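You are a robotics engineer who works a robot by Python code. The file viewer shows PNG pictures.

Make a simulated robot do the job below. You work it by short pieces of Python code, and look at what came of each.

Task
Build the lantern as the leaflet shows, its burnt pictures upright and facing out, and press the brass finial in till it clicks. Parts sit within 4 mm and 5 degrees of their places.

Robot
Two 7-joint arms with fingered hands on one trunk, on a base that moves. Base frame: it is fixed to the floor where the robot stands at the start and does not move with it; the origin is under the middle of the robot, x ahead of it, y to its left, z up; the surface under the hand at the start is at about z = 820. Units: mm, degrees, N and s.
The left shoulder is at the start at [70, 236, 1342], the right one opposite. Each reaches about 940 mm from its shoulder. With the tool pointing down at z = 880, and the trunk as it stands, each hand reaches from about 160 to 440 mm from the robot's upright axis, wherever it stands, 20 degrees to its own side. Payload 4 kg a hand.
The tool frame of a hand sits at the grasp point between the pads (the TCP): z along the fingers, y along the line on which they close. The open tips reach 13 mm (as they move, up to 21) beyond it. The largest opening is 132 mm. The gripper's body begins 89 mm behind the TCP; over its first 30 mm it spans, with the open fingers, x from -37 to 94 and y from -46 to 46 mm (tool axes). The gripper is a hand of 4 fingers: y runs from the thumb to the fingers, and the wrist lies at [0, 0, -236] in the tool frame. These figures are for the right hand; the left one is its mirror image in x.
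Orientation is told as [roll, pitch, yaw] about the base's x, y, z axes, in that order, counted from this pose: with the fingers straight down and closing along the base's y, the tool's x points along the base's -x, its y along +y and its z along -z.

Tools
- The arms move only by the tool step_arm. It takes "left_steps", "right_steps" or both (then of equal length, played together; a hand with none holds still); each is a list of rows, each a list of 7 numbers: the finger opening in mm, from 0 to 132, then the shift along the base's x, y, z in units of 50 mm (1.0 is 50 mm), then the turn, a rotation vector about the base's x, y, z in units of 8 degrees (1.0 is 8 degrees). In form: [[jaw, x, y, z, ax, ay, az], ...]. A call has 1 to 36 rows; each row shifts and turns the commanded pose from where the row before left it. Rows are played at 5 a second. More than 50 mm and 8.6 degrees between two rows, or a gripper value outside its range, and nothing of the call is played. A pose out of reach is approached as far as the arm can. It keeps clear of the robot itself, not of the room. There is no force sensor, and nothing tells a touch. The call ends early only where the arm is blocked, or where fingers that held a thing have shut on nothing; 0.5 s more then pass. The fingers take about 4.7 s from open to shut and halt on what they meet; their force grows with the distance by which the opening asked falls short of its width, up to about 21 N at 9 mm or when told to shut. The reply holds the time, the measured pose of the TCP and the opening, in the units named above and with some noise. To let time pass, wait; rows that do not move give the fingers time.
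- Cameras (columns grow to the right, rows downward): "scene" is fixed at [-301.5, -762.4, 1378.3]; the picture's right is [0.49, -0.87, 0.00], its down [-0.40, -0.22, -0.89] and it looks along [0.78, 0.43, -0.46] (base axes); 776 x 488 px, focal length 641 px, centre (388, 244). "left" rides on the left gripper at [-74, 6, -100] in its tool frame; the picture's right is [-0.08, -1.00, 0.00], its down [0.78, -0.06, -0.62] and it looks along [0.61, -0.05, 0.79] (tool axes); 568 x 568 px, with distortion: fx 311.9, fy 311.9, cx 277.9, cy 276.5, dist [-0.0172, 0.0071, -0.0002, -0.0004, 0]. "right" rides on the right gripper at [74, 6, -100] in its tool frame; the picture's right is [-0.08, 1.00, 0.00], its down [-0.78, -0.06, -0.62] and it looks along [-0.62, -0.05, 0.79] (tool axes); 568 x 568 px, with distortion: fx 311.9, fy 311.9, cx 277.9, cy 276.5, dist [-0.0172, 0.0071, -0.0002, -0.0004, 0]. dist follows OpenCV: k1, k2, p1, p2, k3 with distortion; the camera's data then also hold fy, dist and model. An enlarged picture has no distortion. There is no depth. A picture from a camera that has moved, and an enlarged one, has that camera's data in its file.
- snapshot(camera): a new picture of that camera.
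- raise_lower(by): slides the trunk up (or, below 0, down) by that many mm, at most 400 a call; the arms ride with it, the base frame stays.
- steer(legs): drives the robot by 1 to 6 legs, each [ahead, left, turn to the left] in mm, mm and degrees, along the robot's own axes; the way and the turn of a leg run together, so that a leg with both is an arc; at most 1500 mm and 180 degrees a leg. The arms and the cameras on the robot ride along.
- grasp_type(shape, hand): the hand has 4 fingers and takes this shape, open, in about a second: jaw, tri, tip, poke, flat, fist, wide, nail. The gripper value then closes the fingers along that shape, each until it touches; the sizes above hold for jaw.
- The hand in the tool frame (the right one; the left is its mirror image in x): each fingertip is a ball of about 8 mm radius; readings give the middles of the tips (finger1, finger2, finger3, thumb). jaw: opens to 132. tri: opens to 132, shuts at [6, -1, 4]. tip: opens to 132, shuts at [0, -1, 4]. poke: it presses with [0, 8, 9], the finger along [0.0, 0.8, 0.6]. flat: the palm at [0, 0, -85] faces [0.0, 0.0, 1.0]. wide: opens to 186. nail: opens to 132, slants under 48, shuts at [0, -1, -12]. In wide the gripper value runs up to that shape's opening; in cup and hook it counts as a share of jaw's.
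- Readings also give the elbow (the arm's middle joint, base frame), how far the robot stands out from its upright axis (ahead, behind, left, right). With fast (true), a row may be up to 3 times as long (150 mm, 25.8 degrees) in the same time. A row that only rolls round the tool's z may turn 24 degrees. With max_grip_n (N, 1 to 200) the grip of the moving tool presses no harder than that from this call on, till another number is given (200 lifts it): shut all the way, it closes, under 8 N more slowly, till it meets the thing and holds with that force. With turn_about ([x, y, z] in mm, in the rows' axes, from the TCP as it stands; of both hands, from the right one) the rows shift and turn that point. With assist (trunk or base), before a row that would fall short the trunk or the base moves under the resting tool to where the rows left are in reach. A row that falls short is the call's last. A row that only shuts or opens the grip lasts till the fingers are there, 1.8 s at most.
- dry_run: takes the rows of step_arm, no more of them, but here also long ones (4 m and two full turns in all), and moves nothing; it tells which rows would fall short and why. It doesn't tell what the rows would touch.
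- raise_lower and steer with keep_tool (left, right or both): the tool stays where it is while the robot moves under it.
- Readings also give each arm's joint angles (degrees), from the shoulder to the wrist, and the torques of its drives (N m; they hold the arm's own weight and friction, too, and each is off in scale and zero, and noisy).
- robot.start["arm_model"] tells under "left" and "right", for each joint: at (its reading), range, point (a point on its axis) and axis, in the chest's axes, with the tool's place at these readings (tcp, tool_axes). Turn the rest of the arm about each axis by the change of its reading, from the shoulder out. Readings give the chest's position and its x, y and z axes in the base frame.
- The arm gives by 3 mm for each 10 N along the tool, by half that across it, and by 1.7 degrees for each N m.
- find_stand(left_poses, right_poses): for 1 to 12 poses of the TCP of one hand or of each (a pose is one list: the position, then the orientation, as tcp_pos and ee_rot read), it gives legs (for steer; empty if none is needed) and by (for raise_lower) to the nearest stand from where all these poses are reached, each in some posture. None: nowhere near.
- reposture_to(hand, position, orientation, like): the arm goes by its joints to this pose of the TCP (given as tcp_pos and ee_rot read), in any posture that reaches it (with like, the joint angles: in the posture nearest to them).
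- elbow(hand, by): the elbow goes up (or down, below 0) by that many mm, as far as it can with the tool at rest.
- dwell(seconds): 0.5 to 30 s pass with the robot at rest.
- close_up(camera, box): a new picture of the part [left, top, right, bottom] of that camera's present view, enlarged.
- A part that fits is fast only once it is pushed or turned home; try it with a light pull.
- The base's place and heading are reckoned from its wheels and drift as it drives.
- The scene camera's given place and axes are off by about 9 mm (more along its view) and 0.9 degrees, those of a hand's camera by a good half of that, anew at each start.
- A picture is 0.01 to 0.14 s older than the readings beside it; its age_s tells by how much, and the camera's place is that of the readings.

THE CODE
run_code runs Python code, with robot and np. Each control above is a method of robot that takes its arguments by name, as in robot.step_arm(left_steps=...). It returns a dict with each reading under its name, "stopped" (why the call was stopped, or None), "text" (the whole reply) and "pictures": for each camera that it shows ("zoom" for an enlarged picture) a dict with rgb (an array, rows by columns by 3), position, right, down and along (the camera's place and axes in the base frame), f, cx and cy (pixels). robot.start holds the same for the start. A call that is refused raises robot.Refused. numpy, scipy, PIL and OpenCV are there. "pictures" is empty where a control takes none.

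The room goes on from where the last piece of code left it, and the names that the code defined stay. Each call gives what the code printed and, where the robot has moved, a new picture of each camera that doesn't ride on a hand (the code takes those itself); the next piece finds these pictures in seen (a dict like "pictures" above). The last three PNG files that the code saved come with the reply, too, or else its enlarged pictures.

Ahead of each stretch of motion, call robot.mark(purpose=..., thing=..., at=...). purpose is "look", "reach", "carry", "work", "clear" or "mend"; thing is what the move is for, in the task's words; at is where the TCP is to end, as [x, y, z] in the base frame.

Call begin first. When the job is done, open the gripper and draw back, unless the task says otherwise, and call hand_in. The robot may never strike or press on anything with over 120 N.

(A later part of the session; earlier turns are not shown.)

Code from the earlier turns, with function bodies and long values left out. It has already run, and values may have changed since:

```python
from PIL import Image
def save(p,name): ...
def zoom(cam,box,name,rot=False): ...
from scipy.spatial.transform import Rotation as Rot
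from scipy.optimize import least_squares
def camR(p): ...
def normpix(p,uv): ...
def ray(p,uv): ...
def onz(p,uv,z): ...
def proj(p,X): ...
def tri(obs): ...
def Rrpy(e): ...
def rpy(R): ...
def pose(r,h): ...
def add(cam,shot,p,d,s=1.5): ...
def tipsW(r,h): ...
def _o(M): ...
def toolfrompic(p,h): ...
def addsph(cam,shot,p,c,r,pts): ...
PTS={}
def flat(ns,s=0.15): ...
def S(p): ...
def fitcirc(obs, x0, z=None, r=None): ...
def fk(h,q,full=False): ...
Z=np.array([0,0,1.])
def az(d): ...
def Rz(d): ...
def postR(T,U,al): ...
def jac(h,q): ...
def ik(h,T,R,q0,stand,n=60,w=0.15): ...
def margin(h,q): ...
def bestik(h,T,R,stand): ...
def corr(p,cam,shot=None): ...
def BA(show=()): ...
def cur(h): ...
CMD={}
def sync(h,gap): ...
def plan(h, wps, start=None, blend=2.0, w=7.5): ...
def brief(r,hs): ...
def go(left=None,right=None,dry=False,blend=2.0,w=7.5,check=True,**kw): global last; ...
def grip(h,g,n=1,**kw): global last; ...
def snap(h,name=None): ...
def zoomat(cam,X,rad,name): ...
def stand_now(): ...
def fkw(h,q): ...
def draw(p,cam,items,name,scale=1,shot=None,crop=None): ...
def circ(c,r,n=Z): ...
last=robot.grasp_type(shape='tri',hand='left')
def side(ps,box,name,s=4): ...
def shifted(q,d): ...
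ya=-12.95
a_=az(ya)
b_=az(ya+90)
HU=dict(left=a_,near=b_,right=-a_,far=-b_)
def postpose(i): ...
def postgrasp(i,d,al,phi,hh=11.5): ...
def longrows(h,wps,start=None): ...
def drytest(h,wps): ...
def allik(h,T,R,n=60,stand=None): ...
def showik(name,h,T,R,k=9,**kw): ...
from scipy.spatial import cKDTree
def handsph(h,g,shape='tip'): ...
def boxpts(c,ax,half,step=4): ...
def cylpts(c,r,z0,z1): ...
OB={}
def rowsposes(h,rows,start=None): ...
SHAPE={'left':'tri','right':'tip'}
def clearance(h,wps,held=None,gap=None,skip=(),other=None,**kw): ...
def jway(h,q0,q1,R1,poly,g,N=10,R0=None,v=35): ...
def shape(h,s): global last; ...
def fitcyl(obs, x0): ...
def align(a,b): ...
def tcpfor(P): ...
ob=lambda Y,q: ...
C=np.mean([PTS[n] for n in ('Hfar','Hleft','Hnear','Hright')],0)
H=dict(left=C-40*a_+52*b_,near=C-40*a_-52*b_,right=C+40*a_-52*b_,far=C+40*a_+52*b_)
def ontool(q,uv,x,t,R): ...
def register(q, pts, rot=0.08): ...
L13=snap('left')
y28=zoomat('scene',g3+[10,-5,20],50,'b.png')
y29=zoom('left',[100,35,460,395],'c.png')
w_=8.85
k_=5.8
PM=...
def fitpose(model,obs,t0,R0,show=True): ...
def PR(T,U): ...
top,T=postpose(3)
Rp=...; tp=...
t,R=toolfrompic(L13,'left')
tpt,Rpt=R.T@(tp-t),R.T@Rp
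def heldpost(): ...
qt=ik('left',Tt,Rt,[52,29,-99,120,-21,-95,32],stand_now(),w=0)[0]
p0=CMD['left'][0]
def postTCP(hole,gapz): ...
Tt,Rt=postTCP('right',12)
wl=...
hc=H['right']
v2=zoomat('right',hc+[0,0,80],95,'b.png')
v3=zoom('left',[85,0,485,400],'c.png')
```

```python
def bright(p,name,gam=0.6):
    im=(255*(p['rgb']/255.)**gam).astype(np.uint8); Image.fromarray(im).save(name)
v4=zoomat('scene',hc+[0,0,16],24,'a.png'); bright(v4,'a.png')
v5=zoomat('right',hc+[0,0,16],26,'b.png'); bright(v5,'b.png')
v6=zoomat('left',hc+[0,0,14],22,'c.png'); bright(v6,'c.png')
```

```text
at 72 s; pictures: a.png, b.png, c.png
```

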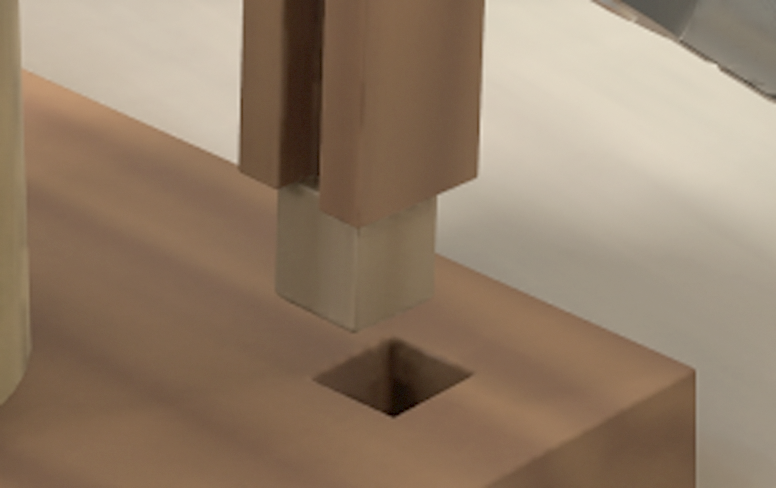

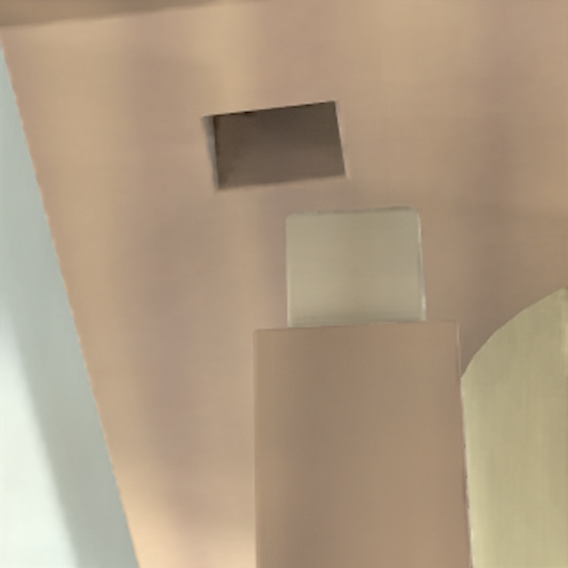

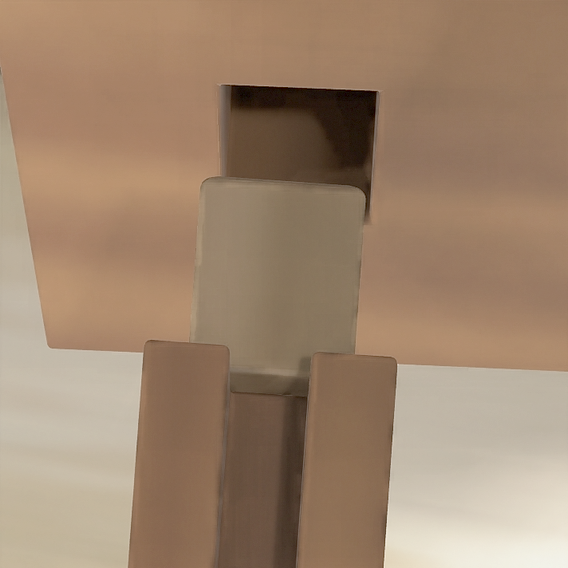

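```python
def holec(hole,s): return H[hole]+6.3*({'+':1,'-':-1}[s[0]]*a_+{'+':1,'-':-1}[s[1]]*b_)
def regshift(q,pts):
    # shift of the camera, across its view, that puts known points on their pixels
    ds=[]
    for X,uv in pts:
        o,d=ray(q,uv); ds.append(X-(o+d*((X-o)@d)))
    return np.mean(ds,0)
def reg(cam,p,hole,d):
    s=regshift(corr(p,cam),[(holec(hole,k),v) for k,v in d.items()]); print(cam,'shift',s); return lambda p2:shifted(corr(p2,cam),s)
def postreport(hole,tp,Rp):
    Rw=PR(-Z,HU[hole]); tip=tp+Rp[:,2]*135; d=tip-H[hole]; rv=np.degrees(Rot.from_matrix(Rp@Rw.T).as_rotvec())
    print('tip off a,b,z',np.array([d@a_,d@b_,d[2]]),'turn about a,b,z',np.array([rv@a_,rv@b_,rv[2]])); return tip,Rw
fs=reg('scene',v4,'right',{'--':(393,418),'-+':(311,379),'+-':(475,374),'++':(392,336)})
fr=reg('right',v5,'right',{'+-':(203,117),'--':(336,100),'-+':(346,177),'++':(216,191)})
fl=reg('left',v6,'right',{'--':(219,84),'-+':(379,91),'++':(370,224)})
tp,Rp=fitpose(PM,[(fs(v4),dict(c=(358,227),d=(238,172),c0=(479,177),e=(356,332),f=(275,294),e0=(434,297))),(fr(v5),dict(c0=(253,330),c=(459,321),e0=(286,214),e=(419,207))),(fl(v6),dict(c=(144,340),d=(397,357),e=(201,176),f=(366,186))),(fl(v3),dict(a=(222,536),b=(287,540))),(fr(v2),dict(a0=(267,485),a=(331,486)))],hc+[0,0,147],PR(-Z,HU['right']))
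tip,Rw=postreport('right',tp,Rp)
```

```text
scene shift [-0.11  0.27  0.07]
right shift [ 0.25 -0.32 -0.34]
left shift [-1.68 -0.01 -1.81]
res [[-1.4, 0.1], [-0.2, -3.1], [-1.5, -1.4], [-2.9, 4.0], [0.7, 3.4], [-2.2, 4.7], [-0.0, 1.6], [-3.8, 0.5], [0.6, -3.8], [-4.1, -3.7], [1.0, 4.1], [-2.3, 6.0], [2.1, -2.9], [-3.7, -0.7], [-0.3, 2.3], [-0.9, 2.6], [1.5, 1.7], [-0.1, 0.6]]
tip off a,b,z [-6.5  -0.75 12.35] turn about a,b,z [ 0.55  2.87 -1.83]
at 72 s; pictures: none, as the robot has not moved
```

```python
for k in ('e','f','e0','f0'): PM[k]=PM[k][:2]+(134.5,)
def corrected(h,tip,Rp,Rw,goal):
    t,R=cur(h); dR=Rw@Rp.T; tn=np.array(goal)+dR@(t-tip)
    return CMD[h][0]+(tn-t),dR@CMD[h][1]
Tn,Rn=corrected('left',tip,Rp,Rw,hc+[0,0,3])
print(drytest('left',[(Tn,Rn),(Tn-[0,0,20],Rn)]))
go(left=[(Tn,Rn,0,6)],blend=1)
def three(hc,dz=10,own='left',oth='right'):
    a=zoomat('scene',hc+[0,0,dz],22,'a.png'); bright(a,'a.png')
    b=zoomat(oth,hc+[0,0,dz],24,'b.png'); bright(b,'b.png')
    c=zoomat(own,hc+[0,0,dz],21,'c.png'); bright(c,'c.png'); return a,b,c
v4,v5,v6=three(hc)
```

```text
every row is in reach
left 3 rows; off by [ 0.34 -1.26 -0.19] [ 0.11  0.06 -0.06]
left joints allow a turn about the tool's z of : [330.0, -10.0]
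left t 72.6 [494.6, -274.8, 930.4] [1.3, 50.1, 165.5] gap 15.1 tips [[-23.2, 84.0, 1.2], [0.4, 14.4, 5.1], [22.8, 83.8, 0.6], [0.6, -17.4, 2.3]] q [97.7, -21.7, -143.6, 119.7, -84.1, -48.8, 160.4] tau [14.24, 2.45, 2.1, 1.2, -1.11, -0.18, 0.08] elbow [432.4, -213.2, 1363.1] chest [41.6, -180.0, 1342.7]
at 73 s; pictures: scene, a.png, b.png, c.png
```

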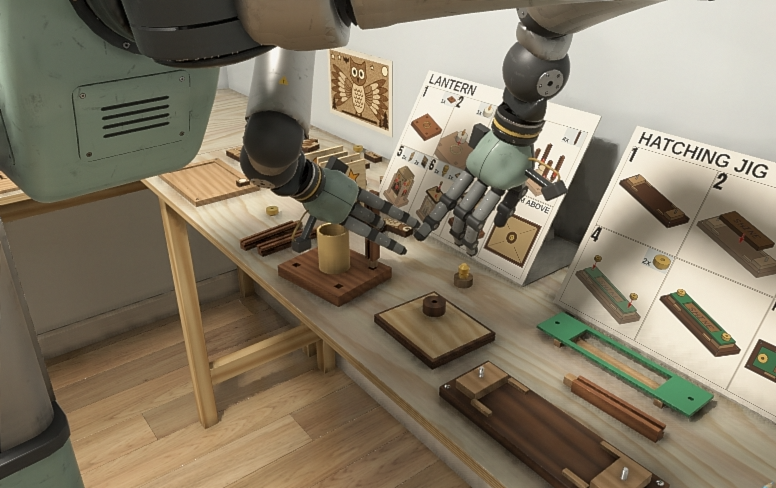

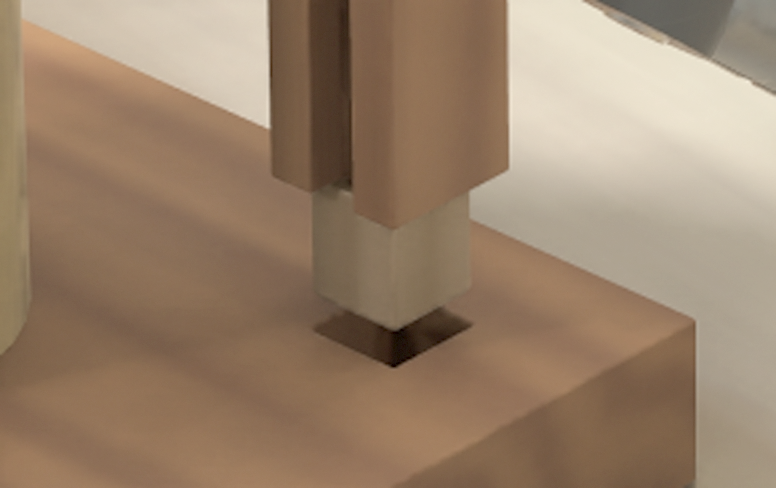

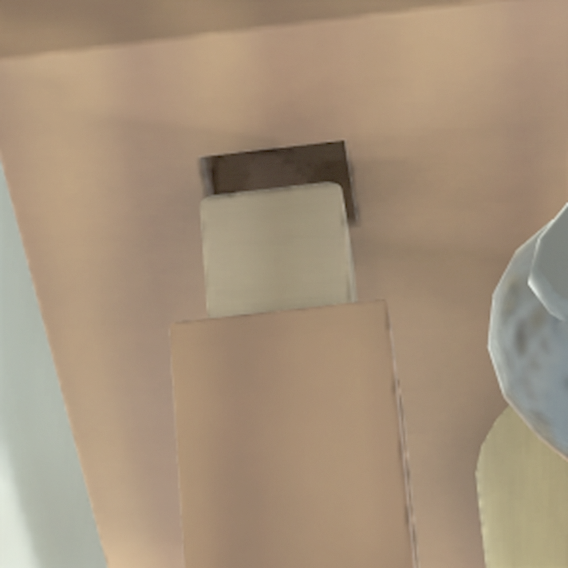

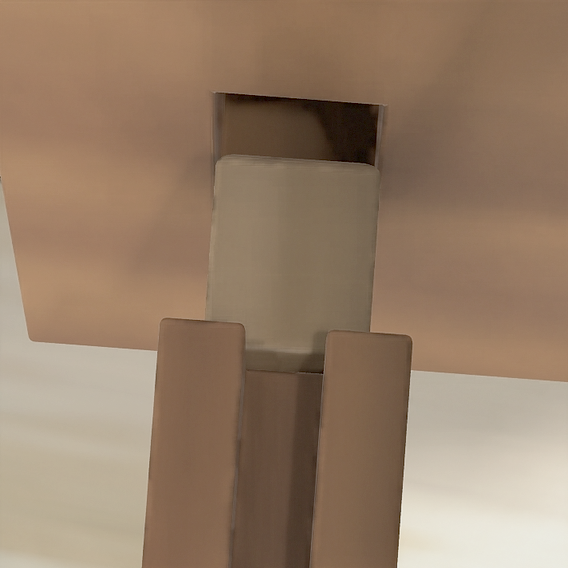

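```python
fs=reg('scene',v4,'right',{'--':(393,368),'-+':(311,329),'+-':(475,325)})
fr=reg('right',v5,'right',{'+-':(198,159),'--':(344,140),'-+':(357,222)})
fl=reg('left',v6,'right',{'--':(211,91),'-+':(387,105)})
tp,Rp=fitpose(PM,[(fs(v4),dict(c=(393,230),d=(271,175),c0=(511,169),e=(396,332),f=(314,291),e0=(472,290))),(fr(v5),dict(c0=(169,323),c=(386,299),e0=(200,198),e=(341,181))),(fl(v6),dict(c=(160,318),d=(412,335),e=(216,154),f=(380,165)))],hc+[0,0,138],Rw)
tip,Rw=postreport('right',tp,Rp)
q=np.array(last['left_joint angles']); T0,R0_,_=fkw('left',q)
def ikw(h,T,R,q0,w=0):
    A=_o(np.array(last['chest axes']).T); c=np.array(last['chest position']); return ik(h,A.T@(T-c),A.T@_o(R),q0,[0,0,0,0],w=w)
for dz in (5,10,20): print(ikw('left',T0-[0,0,dz],R0_,q)[:2])
```

```text
scene shift [-0.1   0.22  0.05]
right shift [ 0.19 -0.22 -0.21]
left shift [-0.44 -0.16 -0.47]
res [[0.8, 1.5], [0.9, 1.9], [-1.4, 1.2], [-0.8, -0.2], [1.8, 4.6], [-1.4, 1.2], [1.5, 1.5], [-0.2, 1.0], [0.8, 0.1], [-3.4, 1.0], [0.3, 0.3], [-0.7, 1.4], [2.2, -0.2], [-1.9, 0.4]]
tip off a,b,z [0.47 0.23 3.27] turn about a,b,z [-0.17 -0.17 -0.05]
(array([  96.94,  -21.88, -144.2 ,  118.95,  -83.83,  -49.18,  160.23]), np.float64(5.129669698911599e-13))
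(array([  96.18,  -22.05, -144.8 ,  118.19,  -83.54,  -49.56,  160.03]), np.float64(6.337187931025067e-13))
(array([  94.66,  -22.36, -145.97,  116.66,  -82.9 ,  -50.29,  159.57]), np.float64(2.4825525236915133e-13))
at 73 s; pictures: none, as the robot has not moved
```

```python
p0=CMD['left'][0]; dl=-0.4*a_-0.2*b_
go(left=[(p0+dl+[0,0,-2],None,0,4),(p0+dl+[0,0,-7.5],None,0,4)],blend=1)
v4,v5,v6=three(hc)
```

```text
left 3 rows; off by [-1.03 -0.36 -0.99] [0.17 0.05 0.01]
left joints allow a turn about the tool's z of : [330.0, -10.0]
left t 73.6 [492.8, -274.0, 922.1] [1.2, 50.1, 165.5] gap 15.1 tips [[-23.2, 84.0, 1.2], [0.4, 14.4, 5.1], [22.8, 83.8, 0.6], [0.6, -17.4, 2.3]] q [96.4, -22.0, -144.4, 118.6, -84.0, -49.3, 160.4] tau [14.15, 2.16, 2.03, 1.33, -1.1, -0.4, 0.17] elbow [434.4, -210.6, 1355.2] chest [41.6, -180.1, 1342.5]
at 74 s; pictures: scene, a.png, b.png, c.png
```

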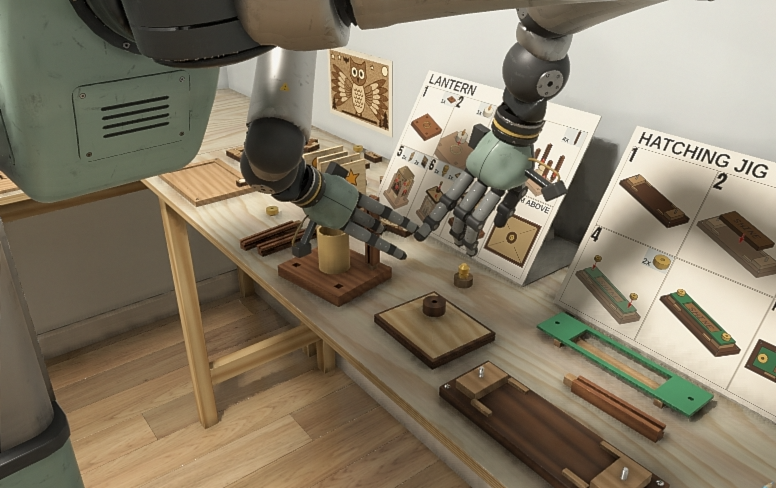

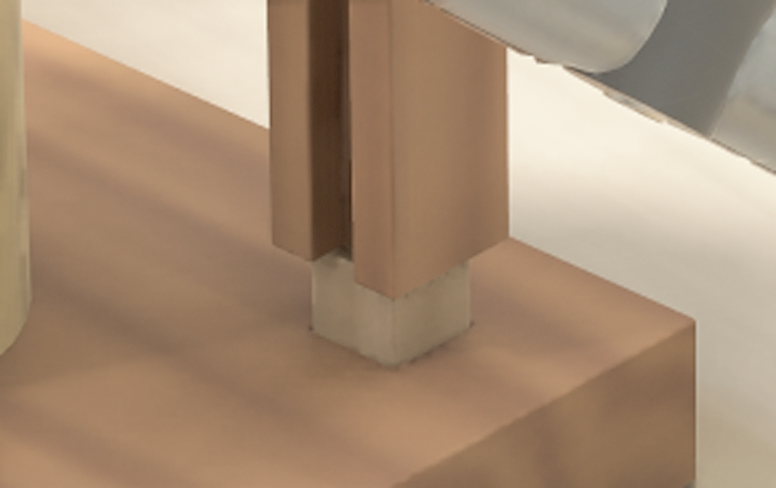

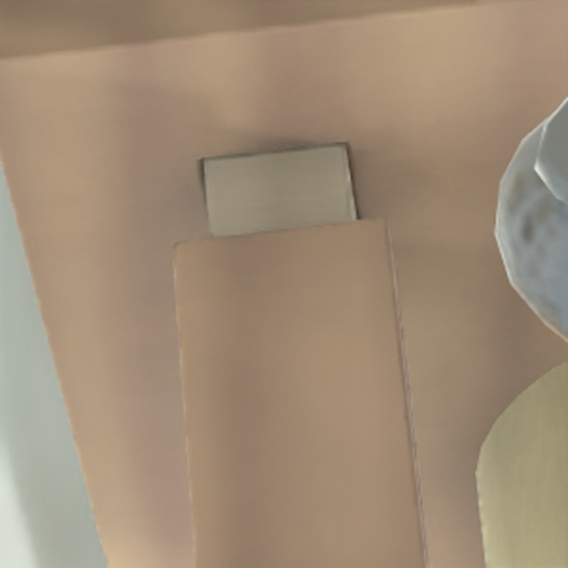

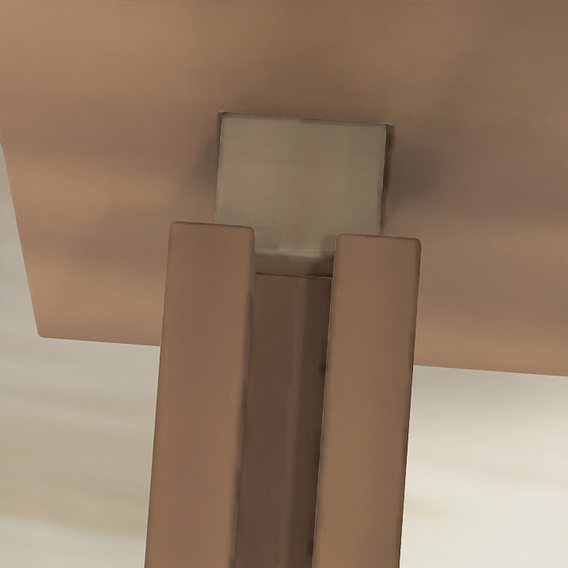

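```python
p0=CMD['left'][0]
robot.mark(purpose='work',thing='post',at=(p0-[0,0,12]).tolist())
La=snap('left')
go(left=[(p0+[0,0,-12.3],None,0,4)],blend=1)
Lb=snap('left'); side([La,Lb],[170,0,400,400],'b.png',2)
v4=zoomat('scene',hc+[0,0,10],22,'a.png'); bright(v4,'a.png')
v6=zoomat('left',hc+[0,0,10],21,'c.png'); bright(v6,'c.png')
```

```text
left 5 rows; off by [ 0.47 -1.46 -0.19] [ 0.03 -0.02 -0.34]
left joints allow a turn about the tool's z of : [330.0, -10.0]
left t 75.0 [494.3, -275.1, 910.6] [1.4, 50.2, 165.3] gap 15.5 tips [[-23.1, 82.1, 1.3], [0.8, 13.5, 4.1], [23.1, 83.4, 0.8], [0.6, -17.4, 2.3]] q [94.5, -22.2, -145.7, 116.8, -83.4, -50.4, 159.8] tau [13.61, 1.49, 1.66, 1.59, -0.89, -0.13, 0.1] elbow [431.3, -211.6, 1341.7] chest [41.5, -180.0, 1342.5]
at 75 s; pictures: scene, b.png, a.png, c.png
```

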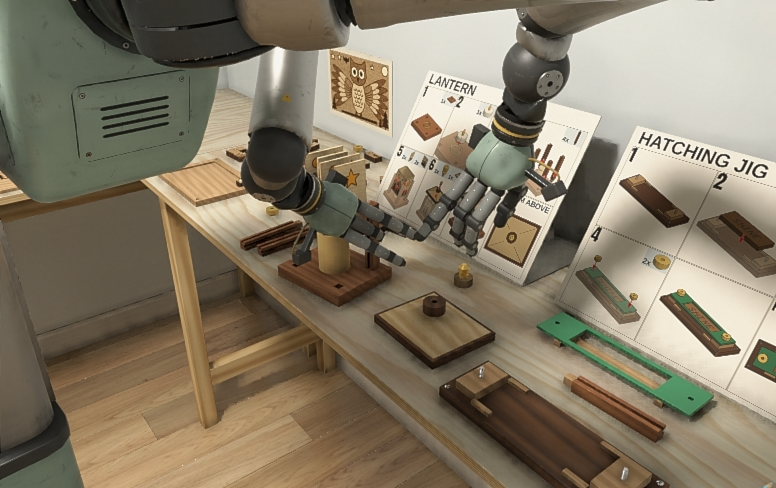

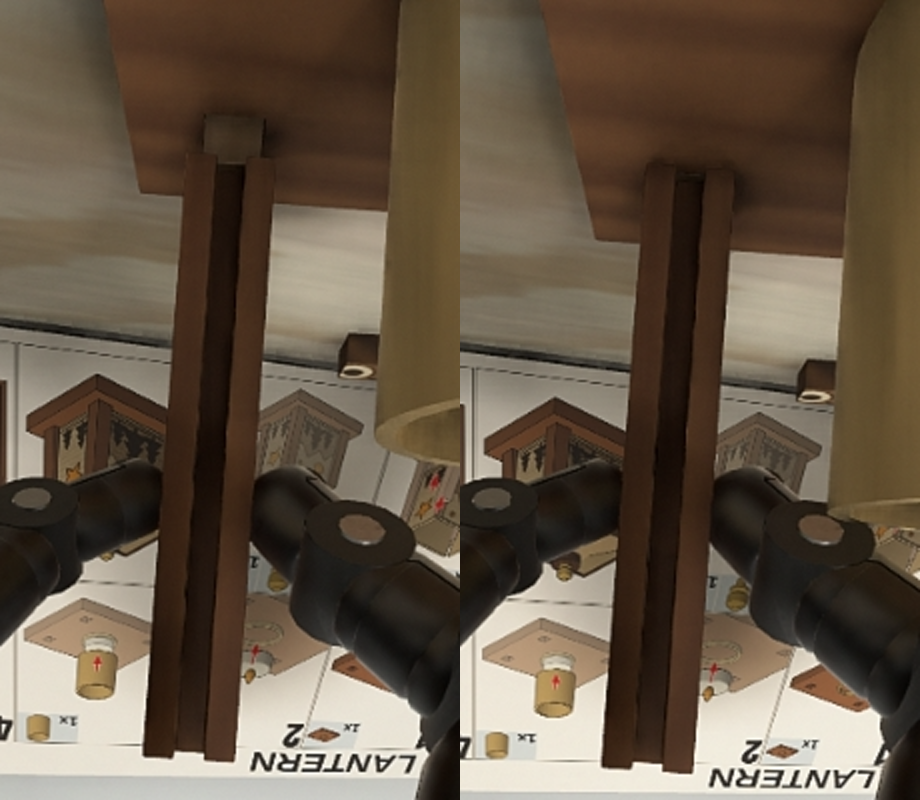

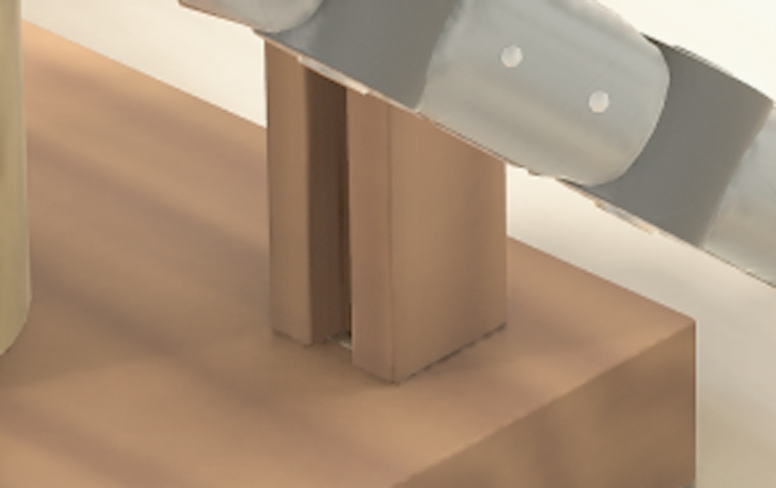

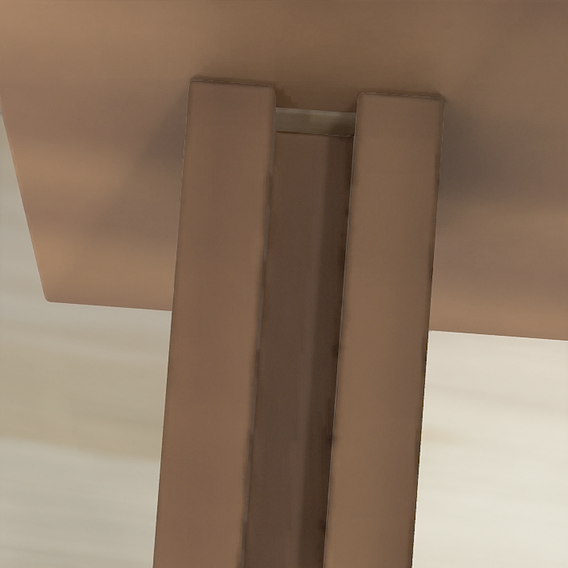

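```python
OB['postR']=boxpts(H['right']+[0,0,60],Rz(ya),np.array([9,9,60.]),3)
g2,Rg2=postgrasp(2,50,40,3,12.3); top2,T2=postpose(2); L2v=-np.cross(T2,Z)
sync('left',0); p0=CMD['left'][0]; pb=p0+HU['right']*26+[0,0,32]
pre=g2+L2v*3+[0,0,28]
qg=ik('left',pre,Rg2,[45,70,-110,125,22,-45,160],stand_now(),w=0)[0]; print(qg)
wl=[(pb,None,30,20)]+jway('left',last['left_joint angles'],qg,Rg2,[(0,pb),(0.25,[490,-205,958]),(0.5,[525,-135,950]),(0.8,[525,-50,905]),(1,pre)],26)
clearance('left',wl,w=8.3)
go(left=wl,dry=True,w=8.3);
```

```text
[  43.83   72.64 -109.4   129.67   27.26  -57.65  161.78]
left 28 rows; clearance {'rack': (12.6, 18, [23, 100, -9]), 'roof': (56.5, 1, [-23, 88, 0]), 'shade': (0.4, 1, [0, -33, -18]), 'postR': (3.2, 6, [0, 21, 5]), 'table': (23.3, 28, [23, 88, 0])}
28 rows; left hand would fall short: row 3 (row 3: joint 2, 3, 5 at its end (1 is at the shoulder); short by 18.0 mm and 1.0 degrees; another posture of the arm reaches the last pose; with assist the robot looks for a place from which the rows are in reach)
left fingertips at the last pose, as now bent (base frame): [[559.0, 50.0, 881.0], [525.0, -11.0, 859.0], [526.0, 62.0, 851.0], [515.0, -39.0, 860.0]]
at 75 s; pictures: scene
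```

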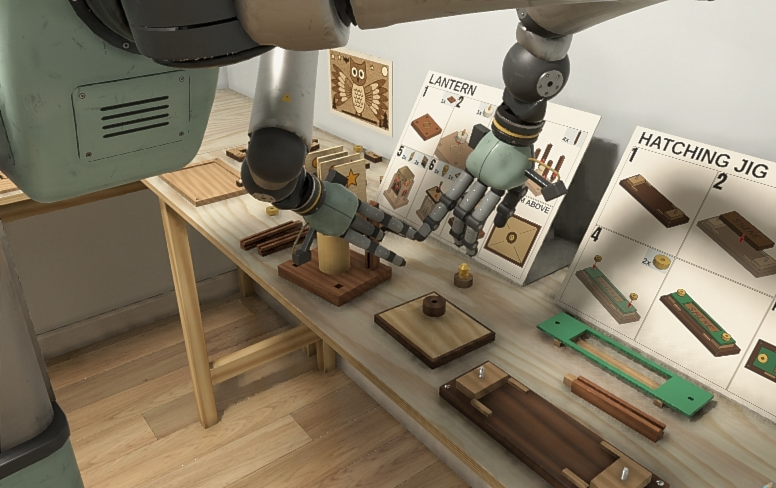

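```python
def Rax(v,d): return Rot.from_rotvec(np.array(v)/np.linalg.norm(v)*np.radians(d)).as_matrix()
Rc=CMD['left'][1]; Rb=Rax(b_,8)@Rc; print(Rc[:,2],Rb[:,2])
pb=p0+HU['right']*28+[0,0,40]
qb=ikw('left',pb,Rb,last['left_joint angles']); print(qb)
wl=[(pb,Rb,26,18)]+jway('left',qb[0],qg,Rg2,[(0,pb),(0.22,[478,-208,955]),(0.5,[505,-135,945]),(0.8,[508,-45,895]),(1,pre)],26,R0=Rb)
clearance('left',wl,w=8.3)
go(left=wl,dry=True,w=8.3);
```

```text
[ 0.74 -0.22 -0.64] [ 0.64 -0.2  -0.74]
(array([ 103.72,  -15.4 , -135.64,  126.58,  -77.77,  -43.11,  151.23]), np.float64(3.2227661931026823e-13), array([390.89, 125.17,  57.39]))
left 28 rows; clearance {'rack': (24.8, 18, [23, 100, -9]), 'roof': (56.7, 1, [-23, 88, 0]), 'shade': (0.6, 1, [0, -31, -18]), 'postR': (1.9, 1, [0, -22, 4]), 'table': (23.3, 28, [23, 88, 0])}
28 rows; every row is in reach
left fingertips at the last pose, as now bent (base frame): [[559.0, 50.0, 881.0], [525.0, -11.0, 860.0], [526.0, 62.0, 852.0], [515.0, -39.0, 860.0]]
at 75 s; pictures: scene
```

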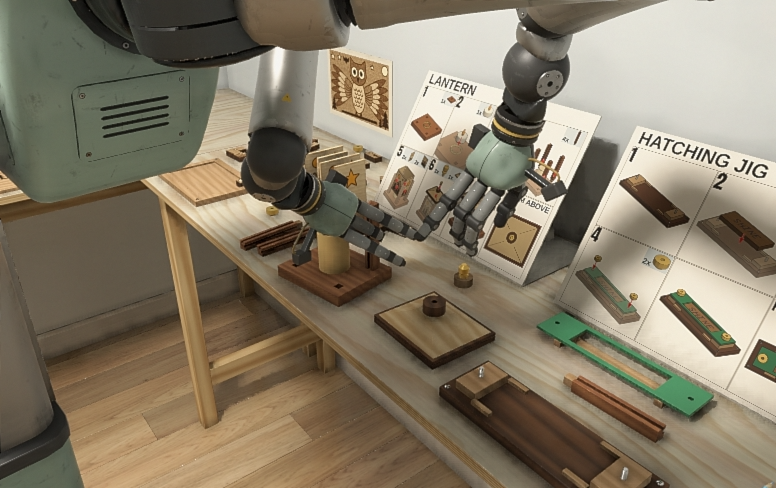

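```python
pb=p0+HU['right']*35+[0,0,42]
wl=[(pb,Rb,26,18)]+jway('left',qb[0],qg,Rg2,[(0,pb),(0.22,[474,-206,955]),(0.5,[505,-135,945]),(0.8,[508,-45,895]),(1,pre)],26,R0=Rb)
robot.mark(purpose='clear',thing='post',at=pb.tolist())
grip('left',26)
robot.mark(purpose='reach',thing='post',at=g2.tolist())
go(left=wl,w=8.3)
L15=snap('left','l.png')
v7=zoom('left',[150,50,500,400],'a.png')
v8=zoomat('scene',hc+[0,0,62],75,'b.png')
```

```text
left joints allow a turn about the tool's z of : [330.0, -10.0]
left t 76.1 [494.4, -274.8, 910.2] [1.3, 50.0, 165.5] gap 24.2 tips [[-22.5, 82.3, 2.5], [0.1, 20.6, 4.7], [23.1, 83.4, 0.8], [0.3, -21.2, 3.5]] q [94.5, -22.2, -145.7, 116.7, -83.3, -50.4, 159.8] tau [14.66, 1.79, 2.25, 1.58, -1.17, -0.23, 0.1] elbow [431.3, -211.6, 1341.7] chest [41.6, -180.0, 1342.5]
left 29 rows; off by [ 0.22 -1.79  0.28] [-0.29  0.35 -0.06]
left joints allow a turn about the tool's z of : [340.0, -10.0]
left t 83.0 [518.2, -23.8, 863.7] [3.4, -39.7, -19.3] gap 26.2 tips [[-22.9, 102.1, -12.3], [0.2, 21.6, 5.3], [23.4, 100.8, -9.8], [0.3, -21.2, 3.5]] q [53.2, 71.8, -119.7, 130.1, 28.1, -57.8, 164.5] tau [7.89, 6.65, 3.06, 5.56, 0.84, 0.11, 0.04] elbow [368.0, 302.5, 1245.3] chest [41.5, -177.3, 1343.5]
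at 83 s; pictures: scene, l.png, a.png, b.png
```

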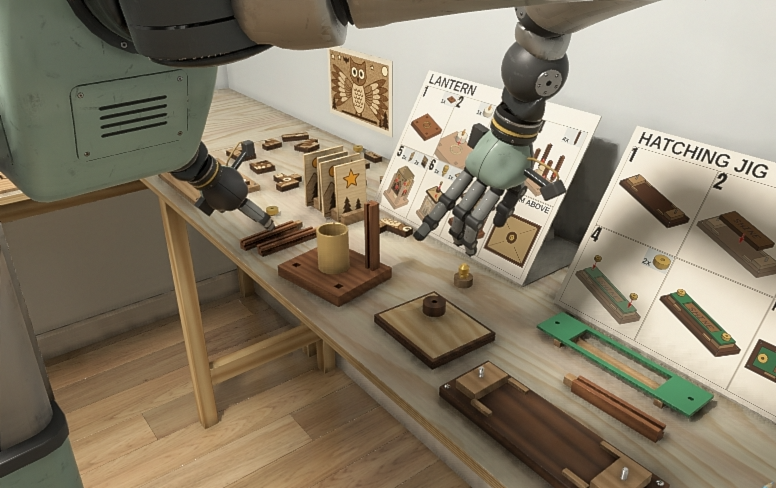

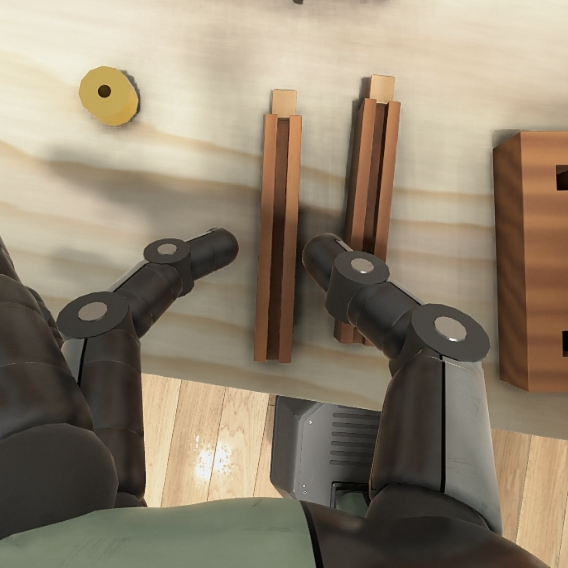

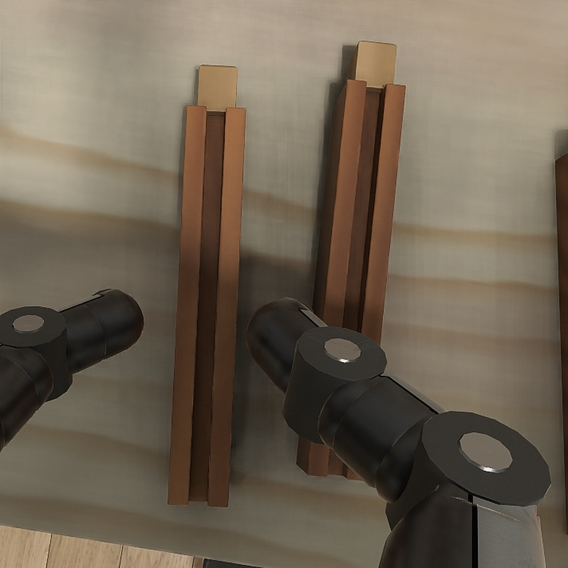

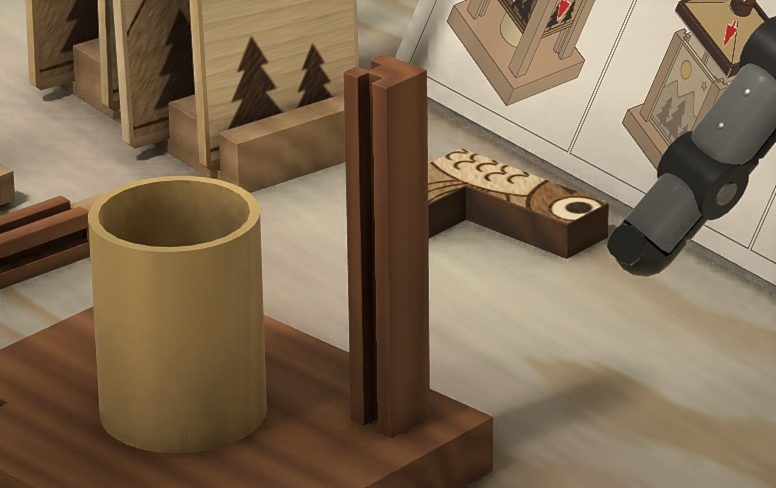

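```python
d=dict(P2a=(167,504),P2b=(228,507),P2c=(187,106),P2d=(246,108),P1c=(347,80),P1d=(406,85),P1a=(306,474))
q,x,res=register(corr(v7,'left'),[(PTS[k],v) for k,v in d.items()]); print(x,res.tolist())
t,R=toolfrompic(L15,'left'); ttrue=t+x[:3]; print(ttrue,CMD['left'][0])
th=np.array([0.3,-22,3.5]); side_=(g2+Rg2@th-top2)@(-L2v); print('thumb side at g2',side_)
off=CMD['left'][0]-ttrue
ga=g2+L2v*(side_-19.8)
go(left=[(ga+off+[0,0,8],Rg2,26,12),(ga+off+L2v*2.0+[0,0,0.5],Rg2,26,6)],blend=1.2)
L16=snap('left')
grip('left',0,max_grip_n=10)
L17=snap('left'); side([L16,L17],[170,30,450,400],'a.png',2)
v9=zoom('left',[100,35,460,395],'c.png')
v10=zoomat('scene',g2+[10,-5,5],50,'b.png')
```

```text
[-0.34 -0.24  0.55 -0.    0.01 -0.06] [[-2.8, -0.9], [-2.7, -0.4], [0.4, -0.5], [-0.5, 1.2], [1.9, 0.1], [0.3, 0.9], [3.5, -0.3]]
[517.96 -22.69 863.9 ] [517.98 -22.01 863.42]
thumb side at g2 21.995839994946103
left 5 rows; off by [-0.06 -2.21 -0.63] [-0.65  0.26 -0.12]
left joints allow a turn about the tool's z of : [340.0, -10.0]
left t 84.5 [518.3, -22.4, 834.8] [3.0, -39.9, -19.1] gap 26.3 tips [[-22.9, 102.1, -12.3], [0.2, 21.6, 5.3], [23.4, 100.8, -9.8], [0.3, -21.2, 3.5]] q [46.2, 69.6, -115.0, 125.4, 30.5, -55.3, 162.8] tau [5.43, 7.01, 2.0, 4.61, 0.46, 0.13, -0.02] elbow [365.0, 296.0, 1228.6] chest [41.6, -177.1, 1341.0]
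left joints allow a turn about the tool's z of : [340.0, -10.0]
left t 86.0 [518.4, -22.5, 834.7] [3.2, -39.8, -19.2] gap 15.3 tips [[-22.9, 93.2, -4.1], [-1.0, 14.1, 5.2], [22.7, 90.5, -3.2], [0.0, -16.7, 2.8]] q [46.2, 69.5, -115.0, 125.4, 30.6, -55.3, 162.7] tau [6.52, 7.11, 2.08, 5.15, 0.56, 0.02, 0.02] elbow [365.0, 296.0, 1228.6] chest [41.6, -177.3, 1340.9]
at 86 s; pictures: scene, a.png, c.png, b.png
```

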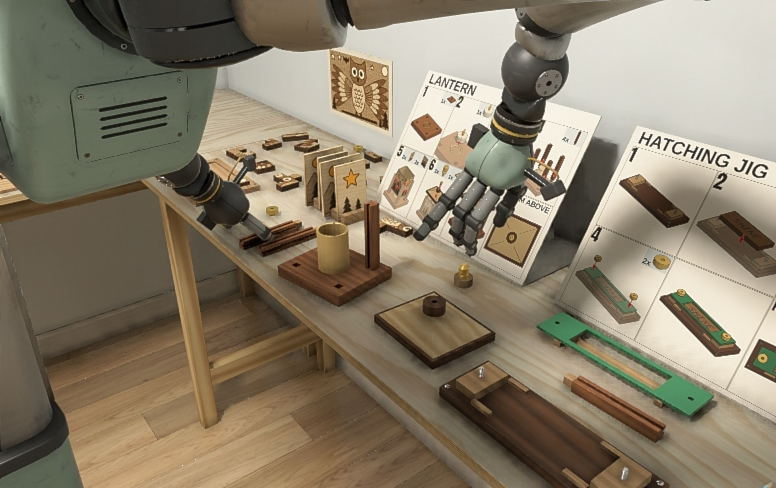

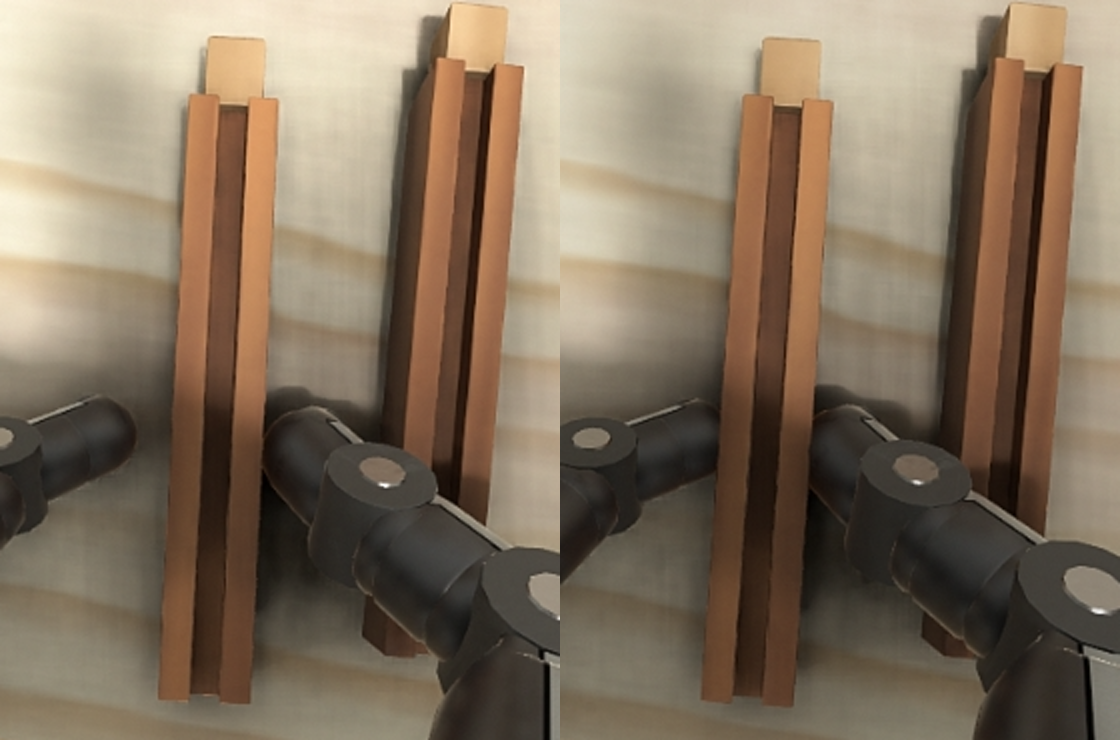

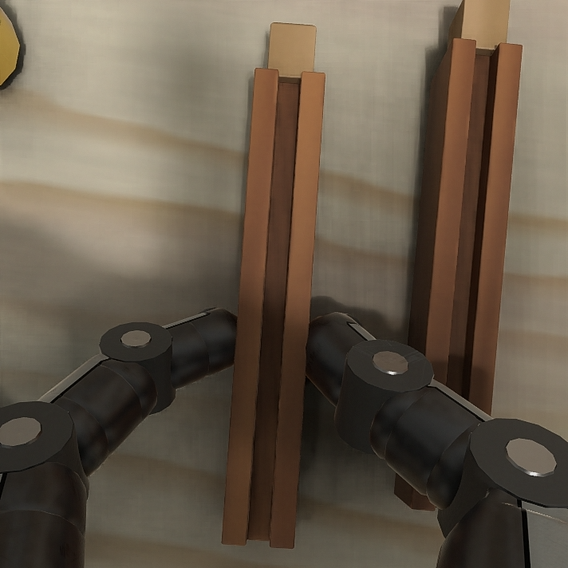

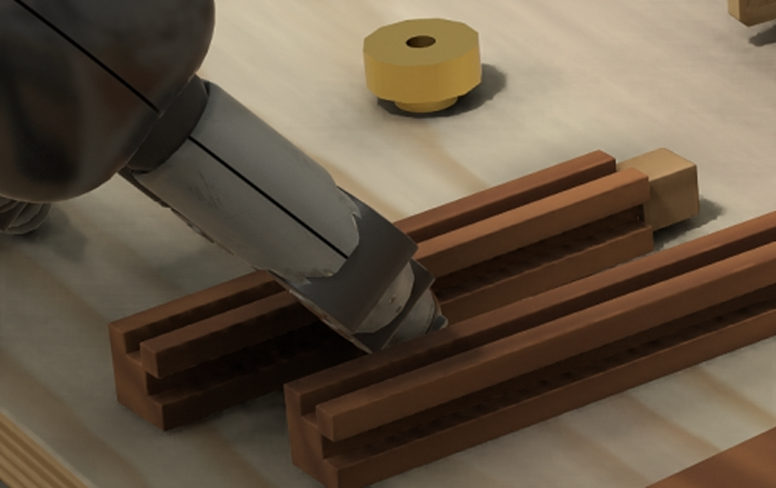

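```python
t,R=toolfrompic(v6,'left')
tp2,Rp2=fitpose(PM,[(corr(v9,'left'),dict(a=(221,543),b=(295,549),c=(255,68),d=(326,73))),(S(v10),dict(a=(107,323),b=(156,353),c=(602,150),d=(649,176),b0=(164,431),d0=(653,252),a0=(117,402)))],top2,PR(T2,Z))
t,R=toolfrompic(L17,'left'); tpt,Rpt=R.T@(tp2-t),R.T@Rp2; print(tpt,Rpt); print('before',Rn.T@Rp)
sync('left',0); hc=H['near']
Tt,Rt=postTCP('near',9); print(Tt,rpy(Rt))
qt=ikw('left',Tt,Rt,[55,57,-92,119,-27,0,-42])[0]; print(qt)
p0=CMD['left'][0]
wl=[(p0+[0,0,12],None,0,9),(p0+[0,0,30],None,0,20)]+jway('left',last['left_joint angles'],qt,Rt,[(0,p0+[0,0,30]),(0.3,[505,-70,925]),(0.6,[455,-160,962]),(0.85,[425,-232,965]),(1,Tt+[0,0,18])],0)+[(Tt,Rt,0,12)]
for w in wl:
    if w[1] is not None: print(w[0],w[1][:,2],w[1]@Rpt[:,2])
clearance('left',wl,held=heldpost(),gap=15,w=8.3)
go(left=wl,dry=True,w=8.3);
```

```text
res [[3.4, -4.8], [0.1, -6.1], [2.4, 0.4], [0.0, 0.2], [0.3, 0.1], [-1.6, -0.6], [-2.9, 0.2], [-1.1, 0.1], [-0.4, 0.1], [0.5, -0.6], [-0.3, -0.7]]
[ 41.1   -0.98 -24.17] [[-0.64 -0.02 -0.76]
 [ 0.05 -1.   -0.01]
 [-0.76 -0.04  0.64]]
before [[-0.64 -0.02 -0.77]
 [ 0.04 -1.   -0.01]
 [-0.77 -0.04  0.64]]
[ 422.99 -248.82  936.72] [ 0.91 49.84 74.97]
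[ 58.2   58.93 -91.27 120.33 -31.49   2.46 -40.2 ]
[513.85 -37.87 885.42] [ 0.6  -0.28 -0.75] [ 0.75 -0.66 -0.01]
[509.43 -53.94 905.21] [ 0.55 -0.39 -0.73] [ 0.44 -0.89 -0.06]
[505. -70. 925.] [ 0.49 -0.5  -0.72] [ 0.09 -0.98 -0.16]
[ 488.33 -100.    937.33] [ 0.41 -0.58 -0.7 ] [-0.24 -0.92 -0.29]
[ 471.67 -130.    949.67] [ 0.32 -0.65 -0.69] [-0.48 -0.75 -0.46]
[ 455. -160.  962.] [ 0.22 -0.7  -0.68] [-0.6  -0.51 -0.62]
[ 443.  -188.8  963.2] [ 0.11 -0.74 -0.67] [-0.57 -0.26 -0.78]
[ 431.  -217.6  964.4] [ 0.   -0.75 -0.66] [-0.44 -0.07 -0.9 ]
[ 424.33 -237.61  961.57] [-0.11 -0.75 -0.65] [-0.23  0.02 -0.97]
[ 422.99 -248.82  954.72] [-0.21 -0.73 -0.64] [-0. -0. -1.]
[ 422.99 -248.82  936.72] [-0.21 -0.73 -0.64] [-0. -0. -1.]
left 36 rows; clearance {'rack': (45.4, 4, [-57, -2, 58]), 'base': (4.2, 36, [-57, -2, 58]), 'shade': (-2.2, 17, [-57, -2, 58]), 'postR': (22.9, 36, [0, -45, -44]), 'table': (-3.0, 1, [23, 88, 0])}
36 rows; every row is in reach
left fingertips at the last pose, as now bent (base frame): [[339.0, -205.0, 921.0], [409.0, -248.0, 932.0], [333.0, -235.0, 956.0], [439.0, -255.0, 933.0]]
at 86 s; pictures: scene
```

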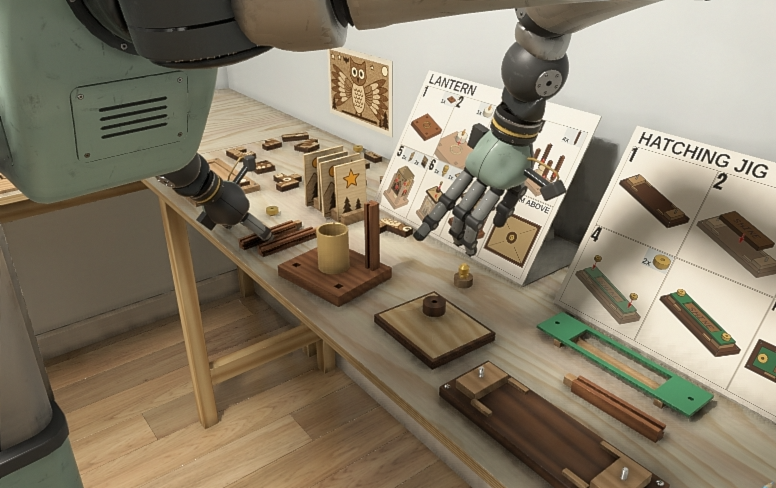

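```python
def clearance(h,wps,held=None,gap=None,skip=(),other=None,first=0,**kw):
    rows,_=plan(h,wps,**kw); o='left' if h=='right' else 'right'; oc=other or CMD[o]; So=handsph(o,oc[2],SHAPE[o]); Wo=oc[0]+So[:,:3]@oc[1].T
    trees={k:cKDTree(v) for k,v in OB.items() if k not in skip}; best={}
    for i,(t,R,g) in enumerate(rowsposes(h,rows,kw.get('start'))):
        if i<first: continue
        A=handsph(h,gap if gap is not None else g,SHAPE[h])
        if held is not None: A=np.r_[A,held]
        W=t+A[:,:3]@R.T; ds={k:tr_.query(W)[0]-A[:,3] for k,tr_ in trees.items()}; ds['table']=W[:,2]-A[:,3]-820
        ds['other']=(np.linalg.norm(W[:,None]-Wo[None],axis=2)-So[:,3][None]).min(1)-A[:,3]
        for k,d in ds.items():
            if k not in best or d.min()<best[k][0]: best[k]=(round(float(d.min()),1),i+1,np.round(A[d.argmin(),:3]).astype(int).tolist())
    print(h,len(rows),'rows; clearance',{k:v for k,v in best.items() if v[0]<60}); return {k:v[0] for k,v in best.items()}
wl=[(p0+[0,0,10],None,0,9),(p0+[0,0,26],None,0,20)]+jway('left',last['left_joint angles'],qt,Rt,[(0,p0+[0,0,26]),(0.3,[495,-40,915]),(0.6,[440,-130,950]),(0.85,[420,-225,960]),(1,Tt+[0,0,14])],0)+[(Tt,Rt,0,12)]
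cl=clearance('left',wl,held=heldpost(),gap=15,w=8.4)
assert cl['shade']>12 and cl['postR']>12
robot.mark(purpose='carry',thing='post',at=(Tt-[0,0,24]).tolist())
go(left=wl,w=8.4)
v3=zoom('left',[85,0,485,400],'d.png')
v4,v5,v6=three(hc,13)
```

```text
left 35 rows; clearance {'rack': (46.2, 2, [-57, -2, 58]), 'base': (4.2, 35, [-57, -2, 58]), 'shade': (23.8, 35, [0, -27, -18]), 'postR': (22.9, 35, [0, -45, -44]), 'table': (-3.0, 1, [23, 88, 0])}
left 35 rows; off by [ 0.31  0.12 -0.42] [ 0.06  0.45 -0.3 ]
left joints allow a turn about the tool's z of : [140.0, -210.0]
left t 93.3 [423.3, -248.7, 936.3] [1.6, 49.9, 75.2] gap 14.9 tips [[-22.4, 83.6, 1.3], [-1.0, 14.1, 5.2], [22.5, 83.0, -0.1], [0.0, -16.7, 2.8]] q [72.9, 58.1, -110.4, 121.0, -21.8, 4.2, -37.3] tau [13.1, 2.88, 5.43, 4.36, 1.28, 0.55, 0.11] elbow [451.2, 232.3, 1269.0] chest [42.4, -177.9, 1340.7]
at 93 s; pictures: scene, a.png, b.png, c.png
```

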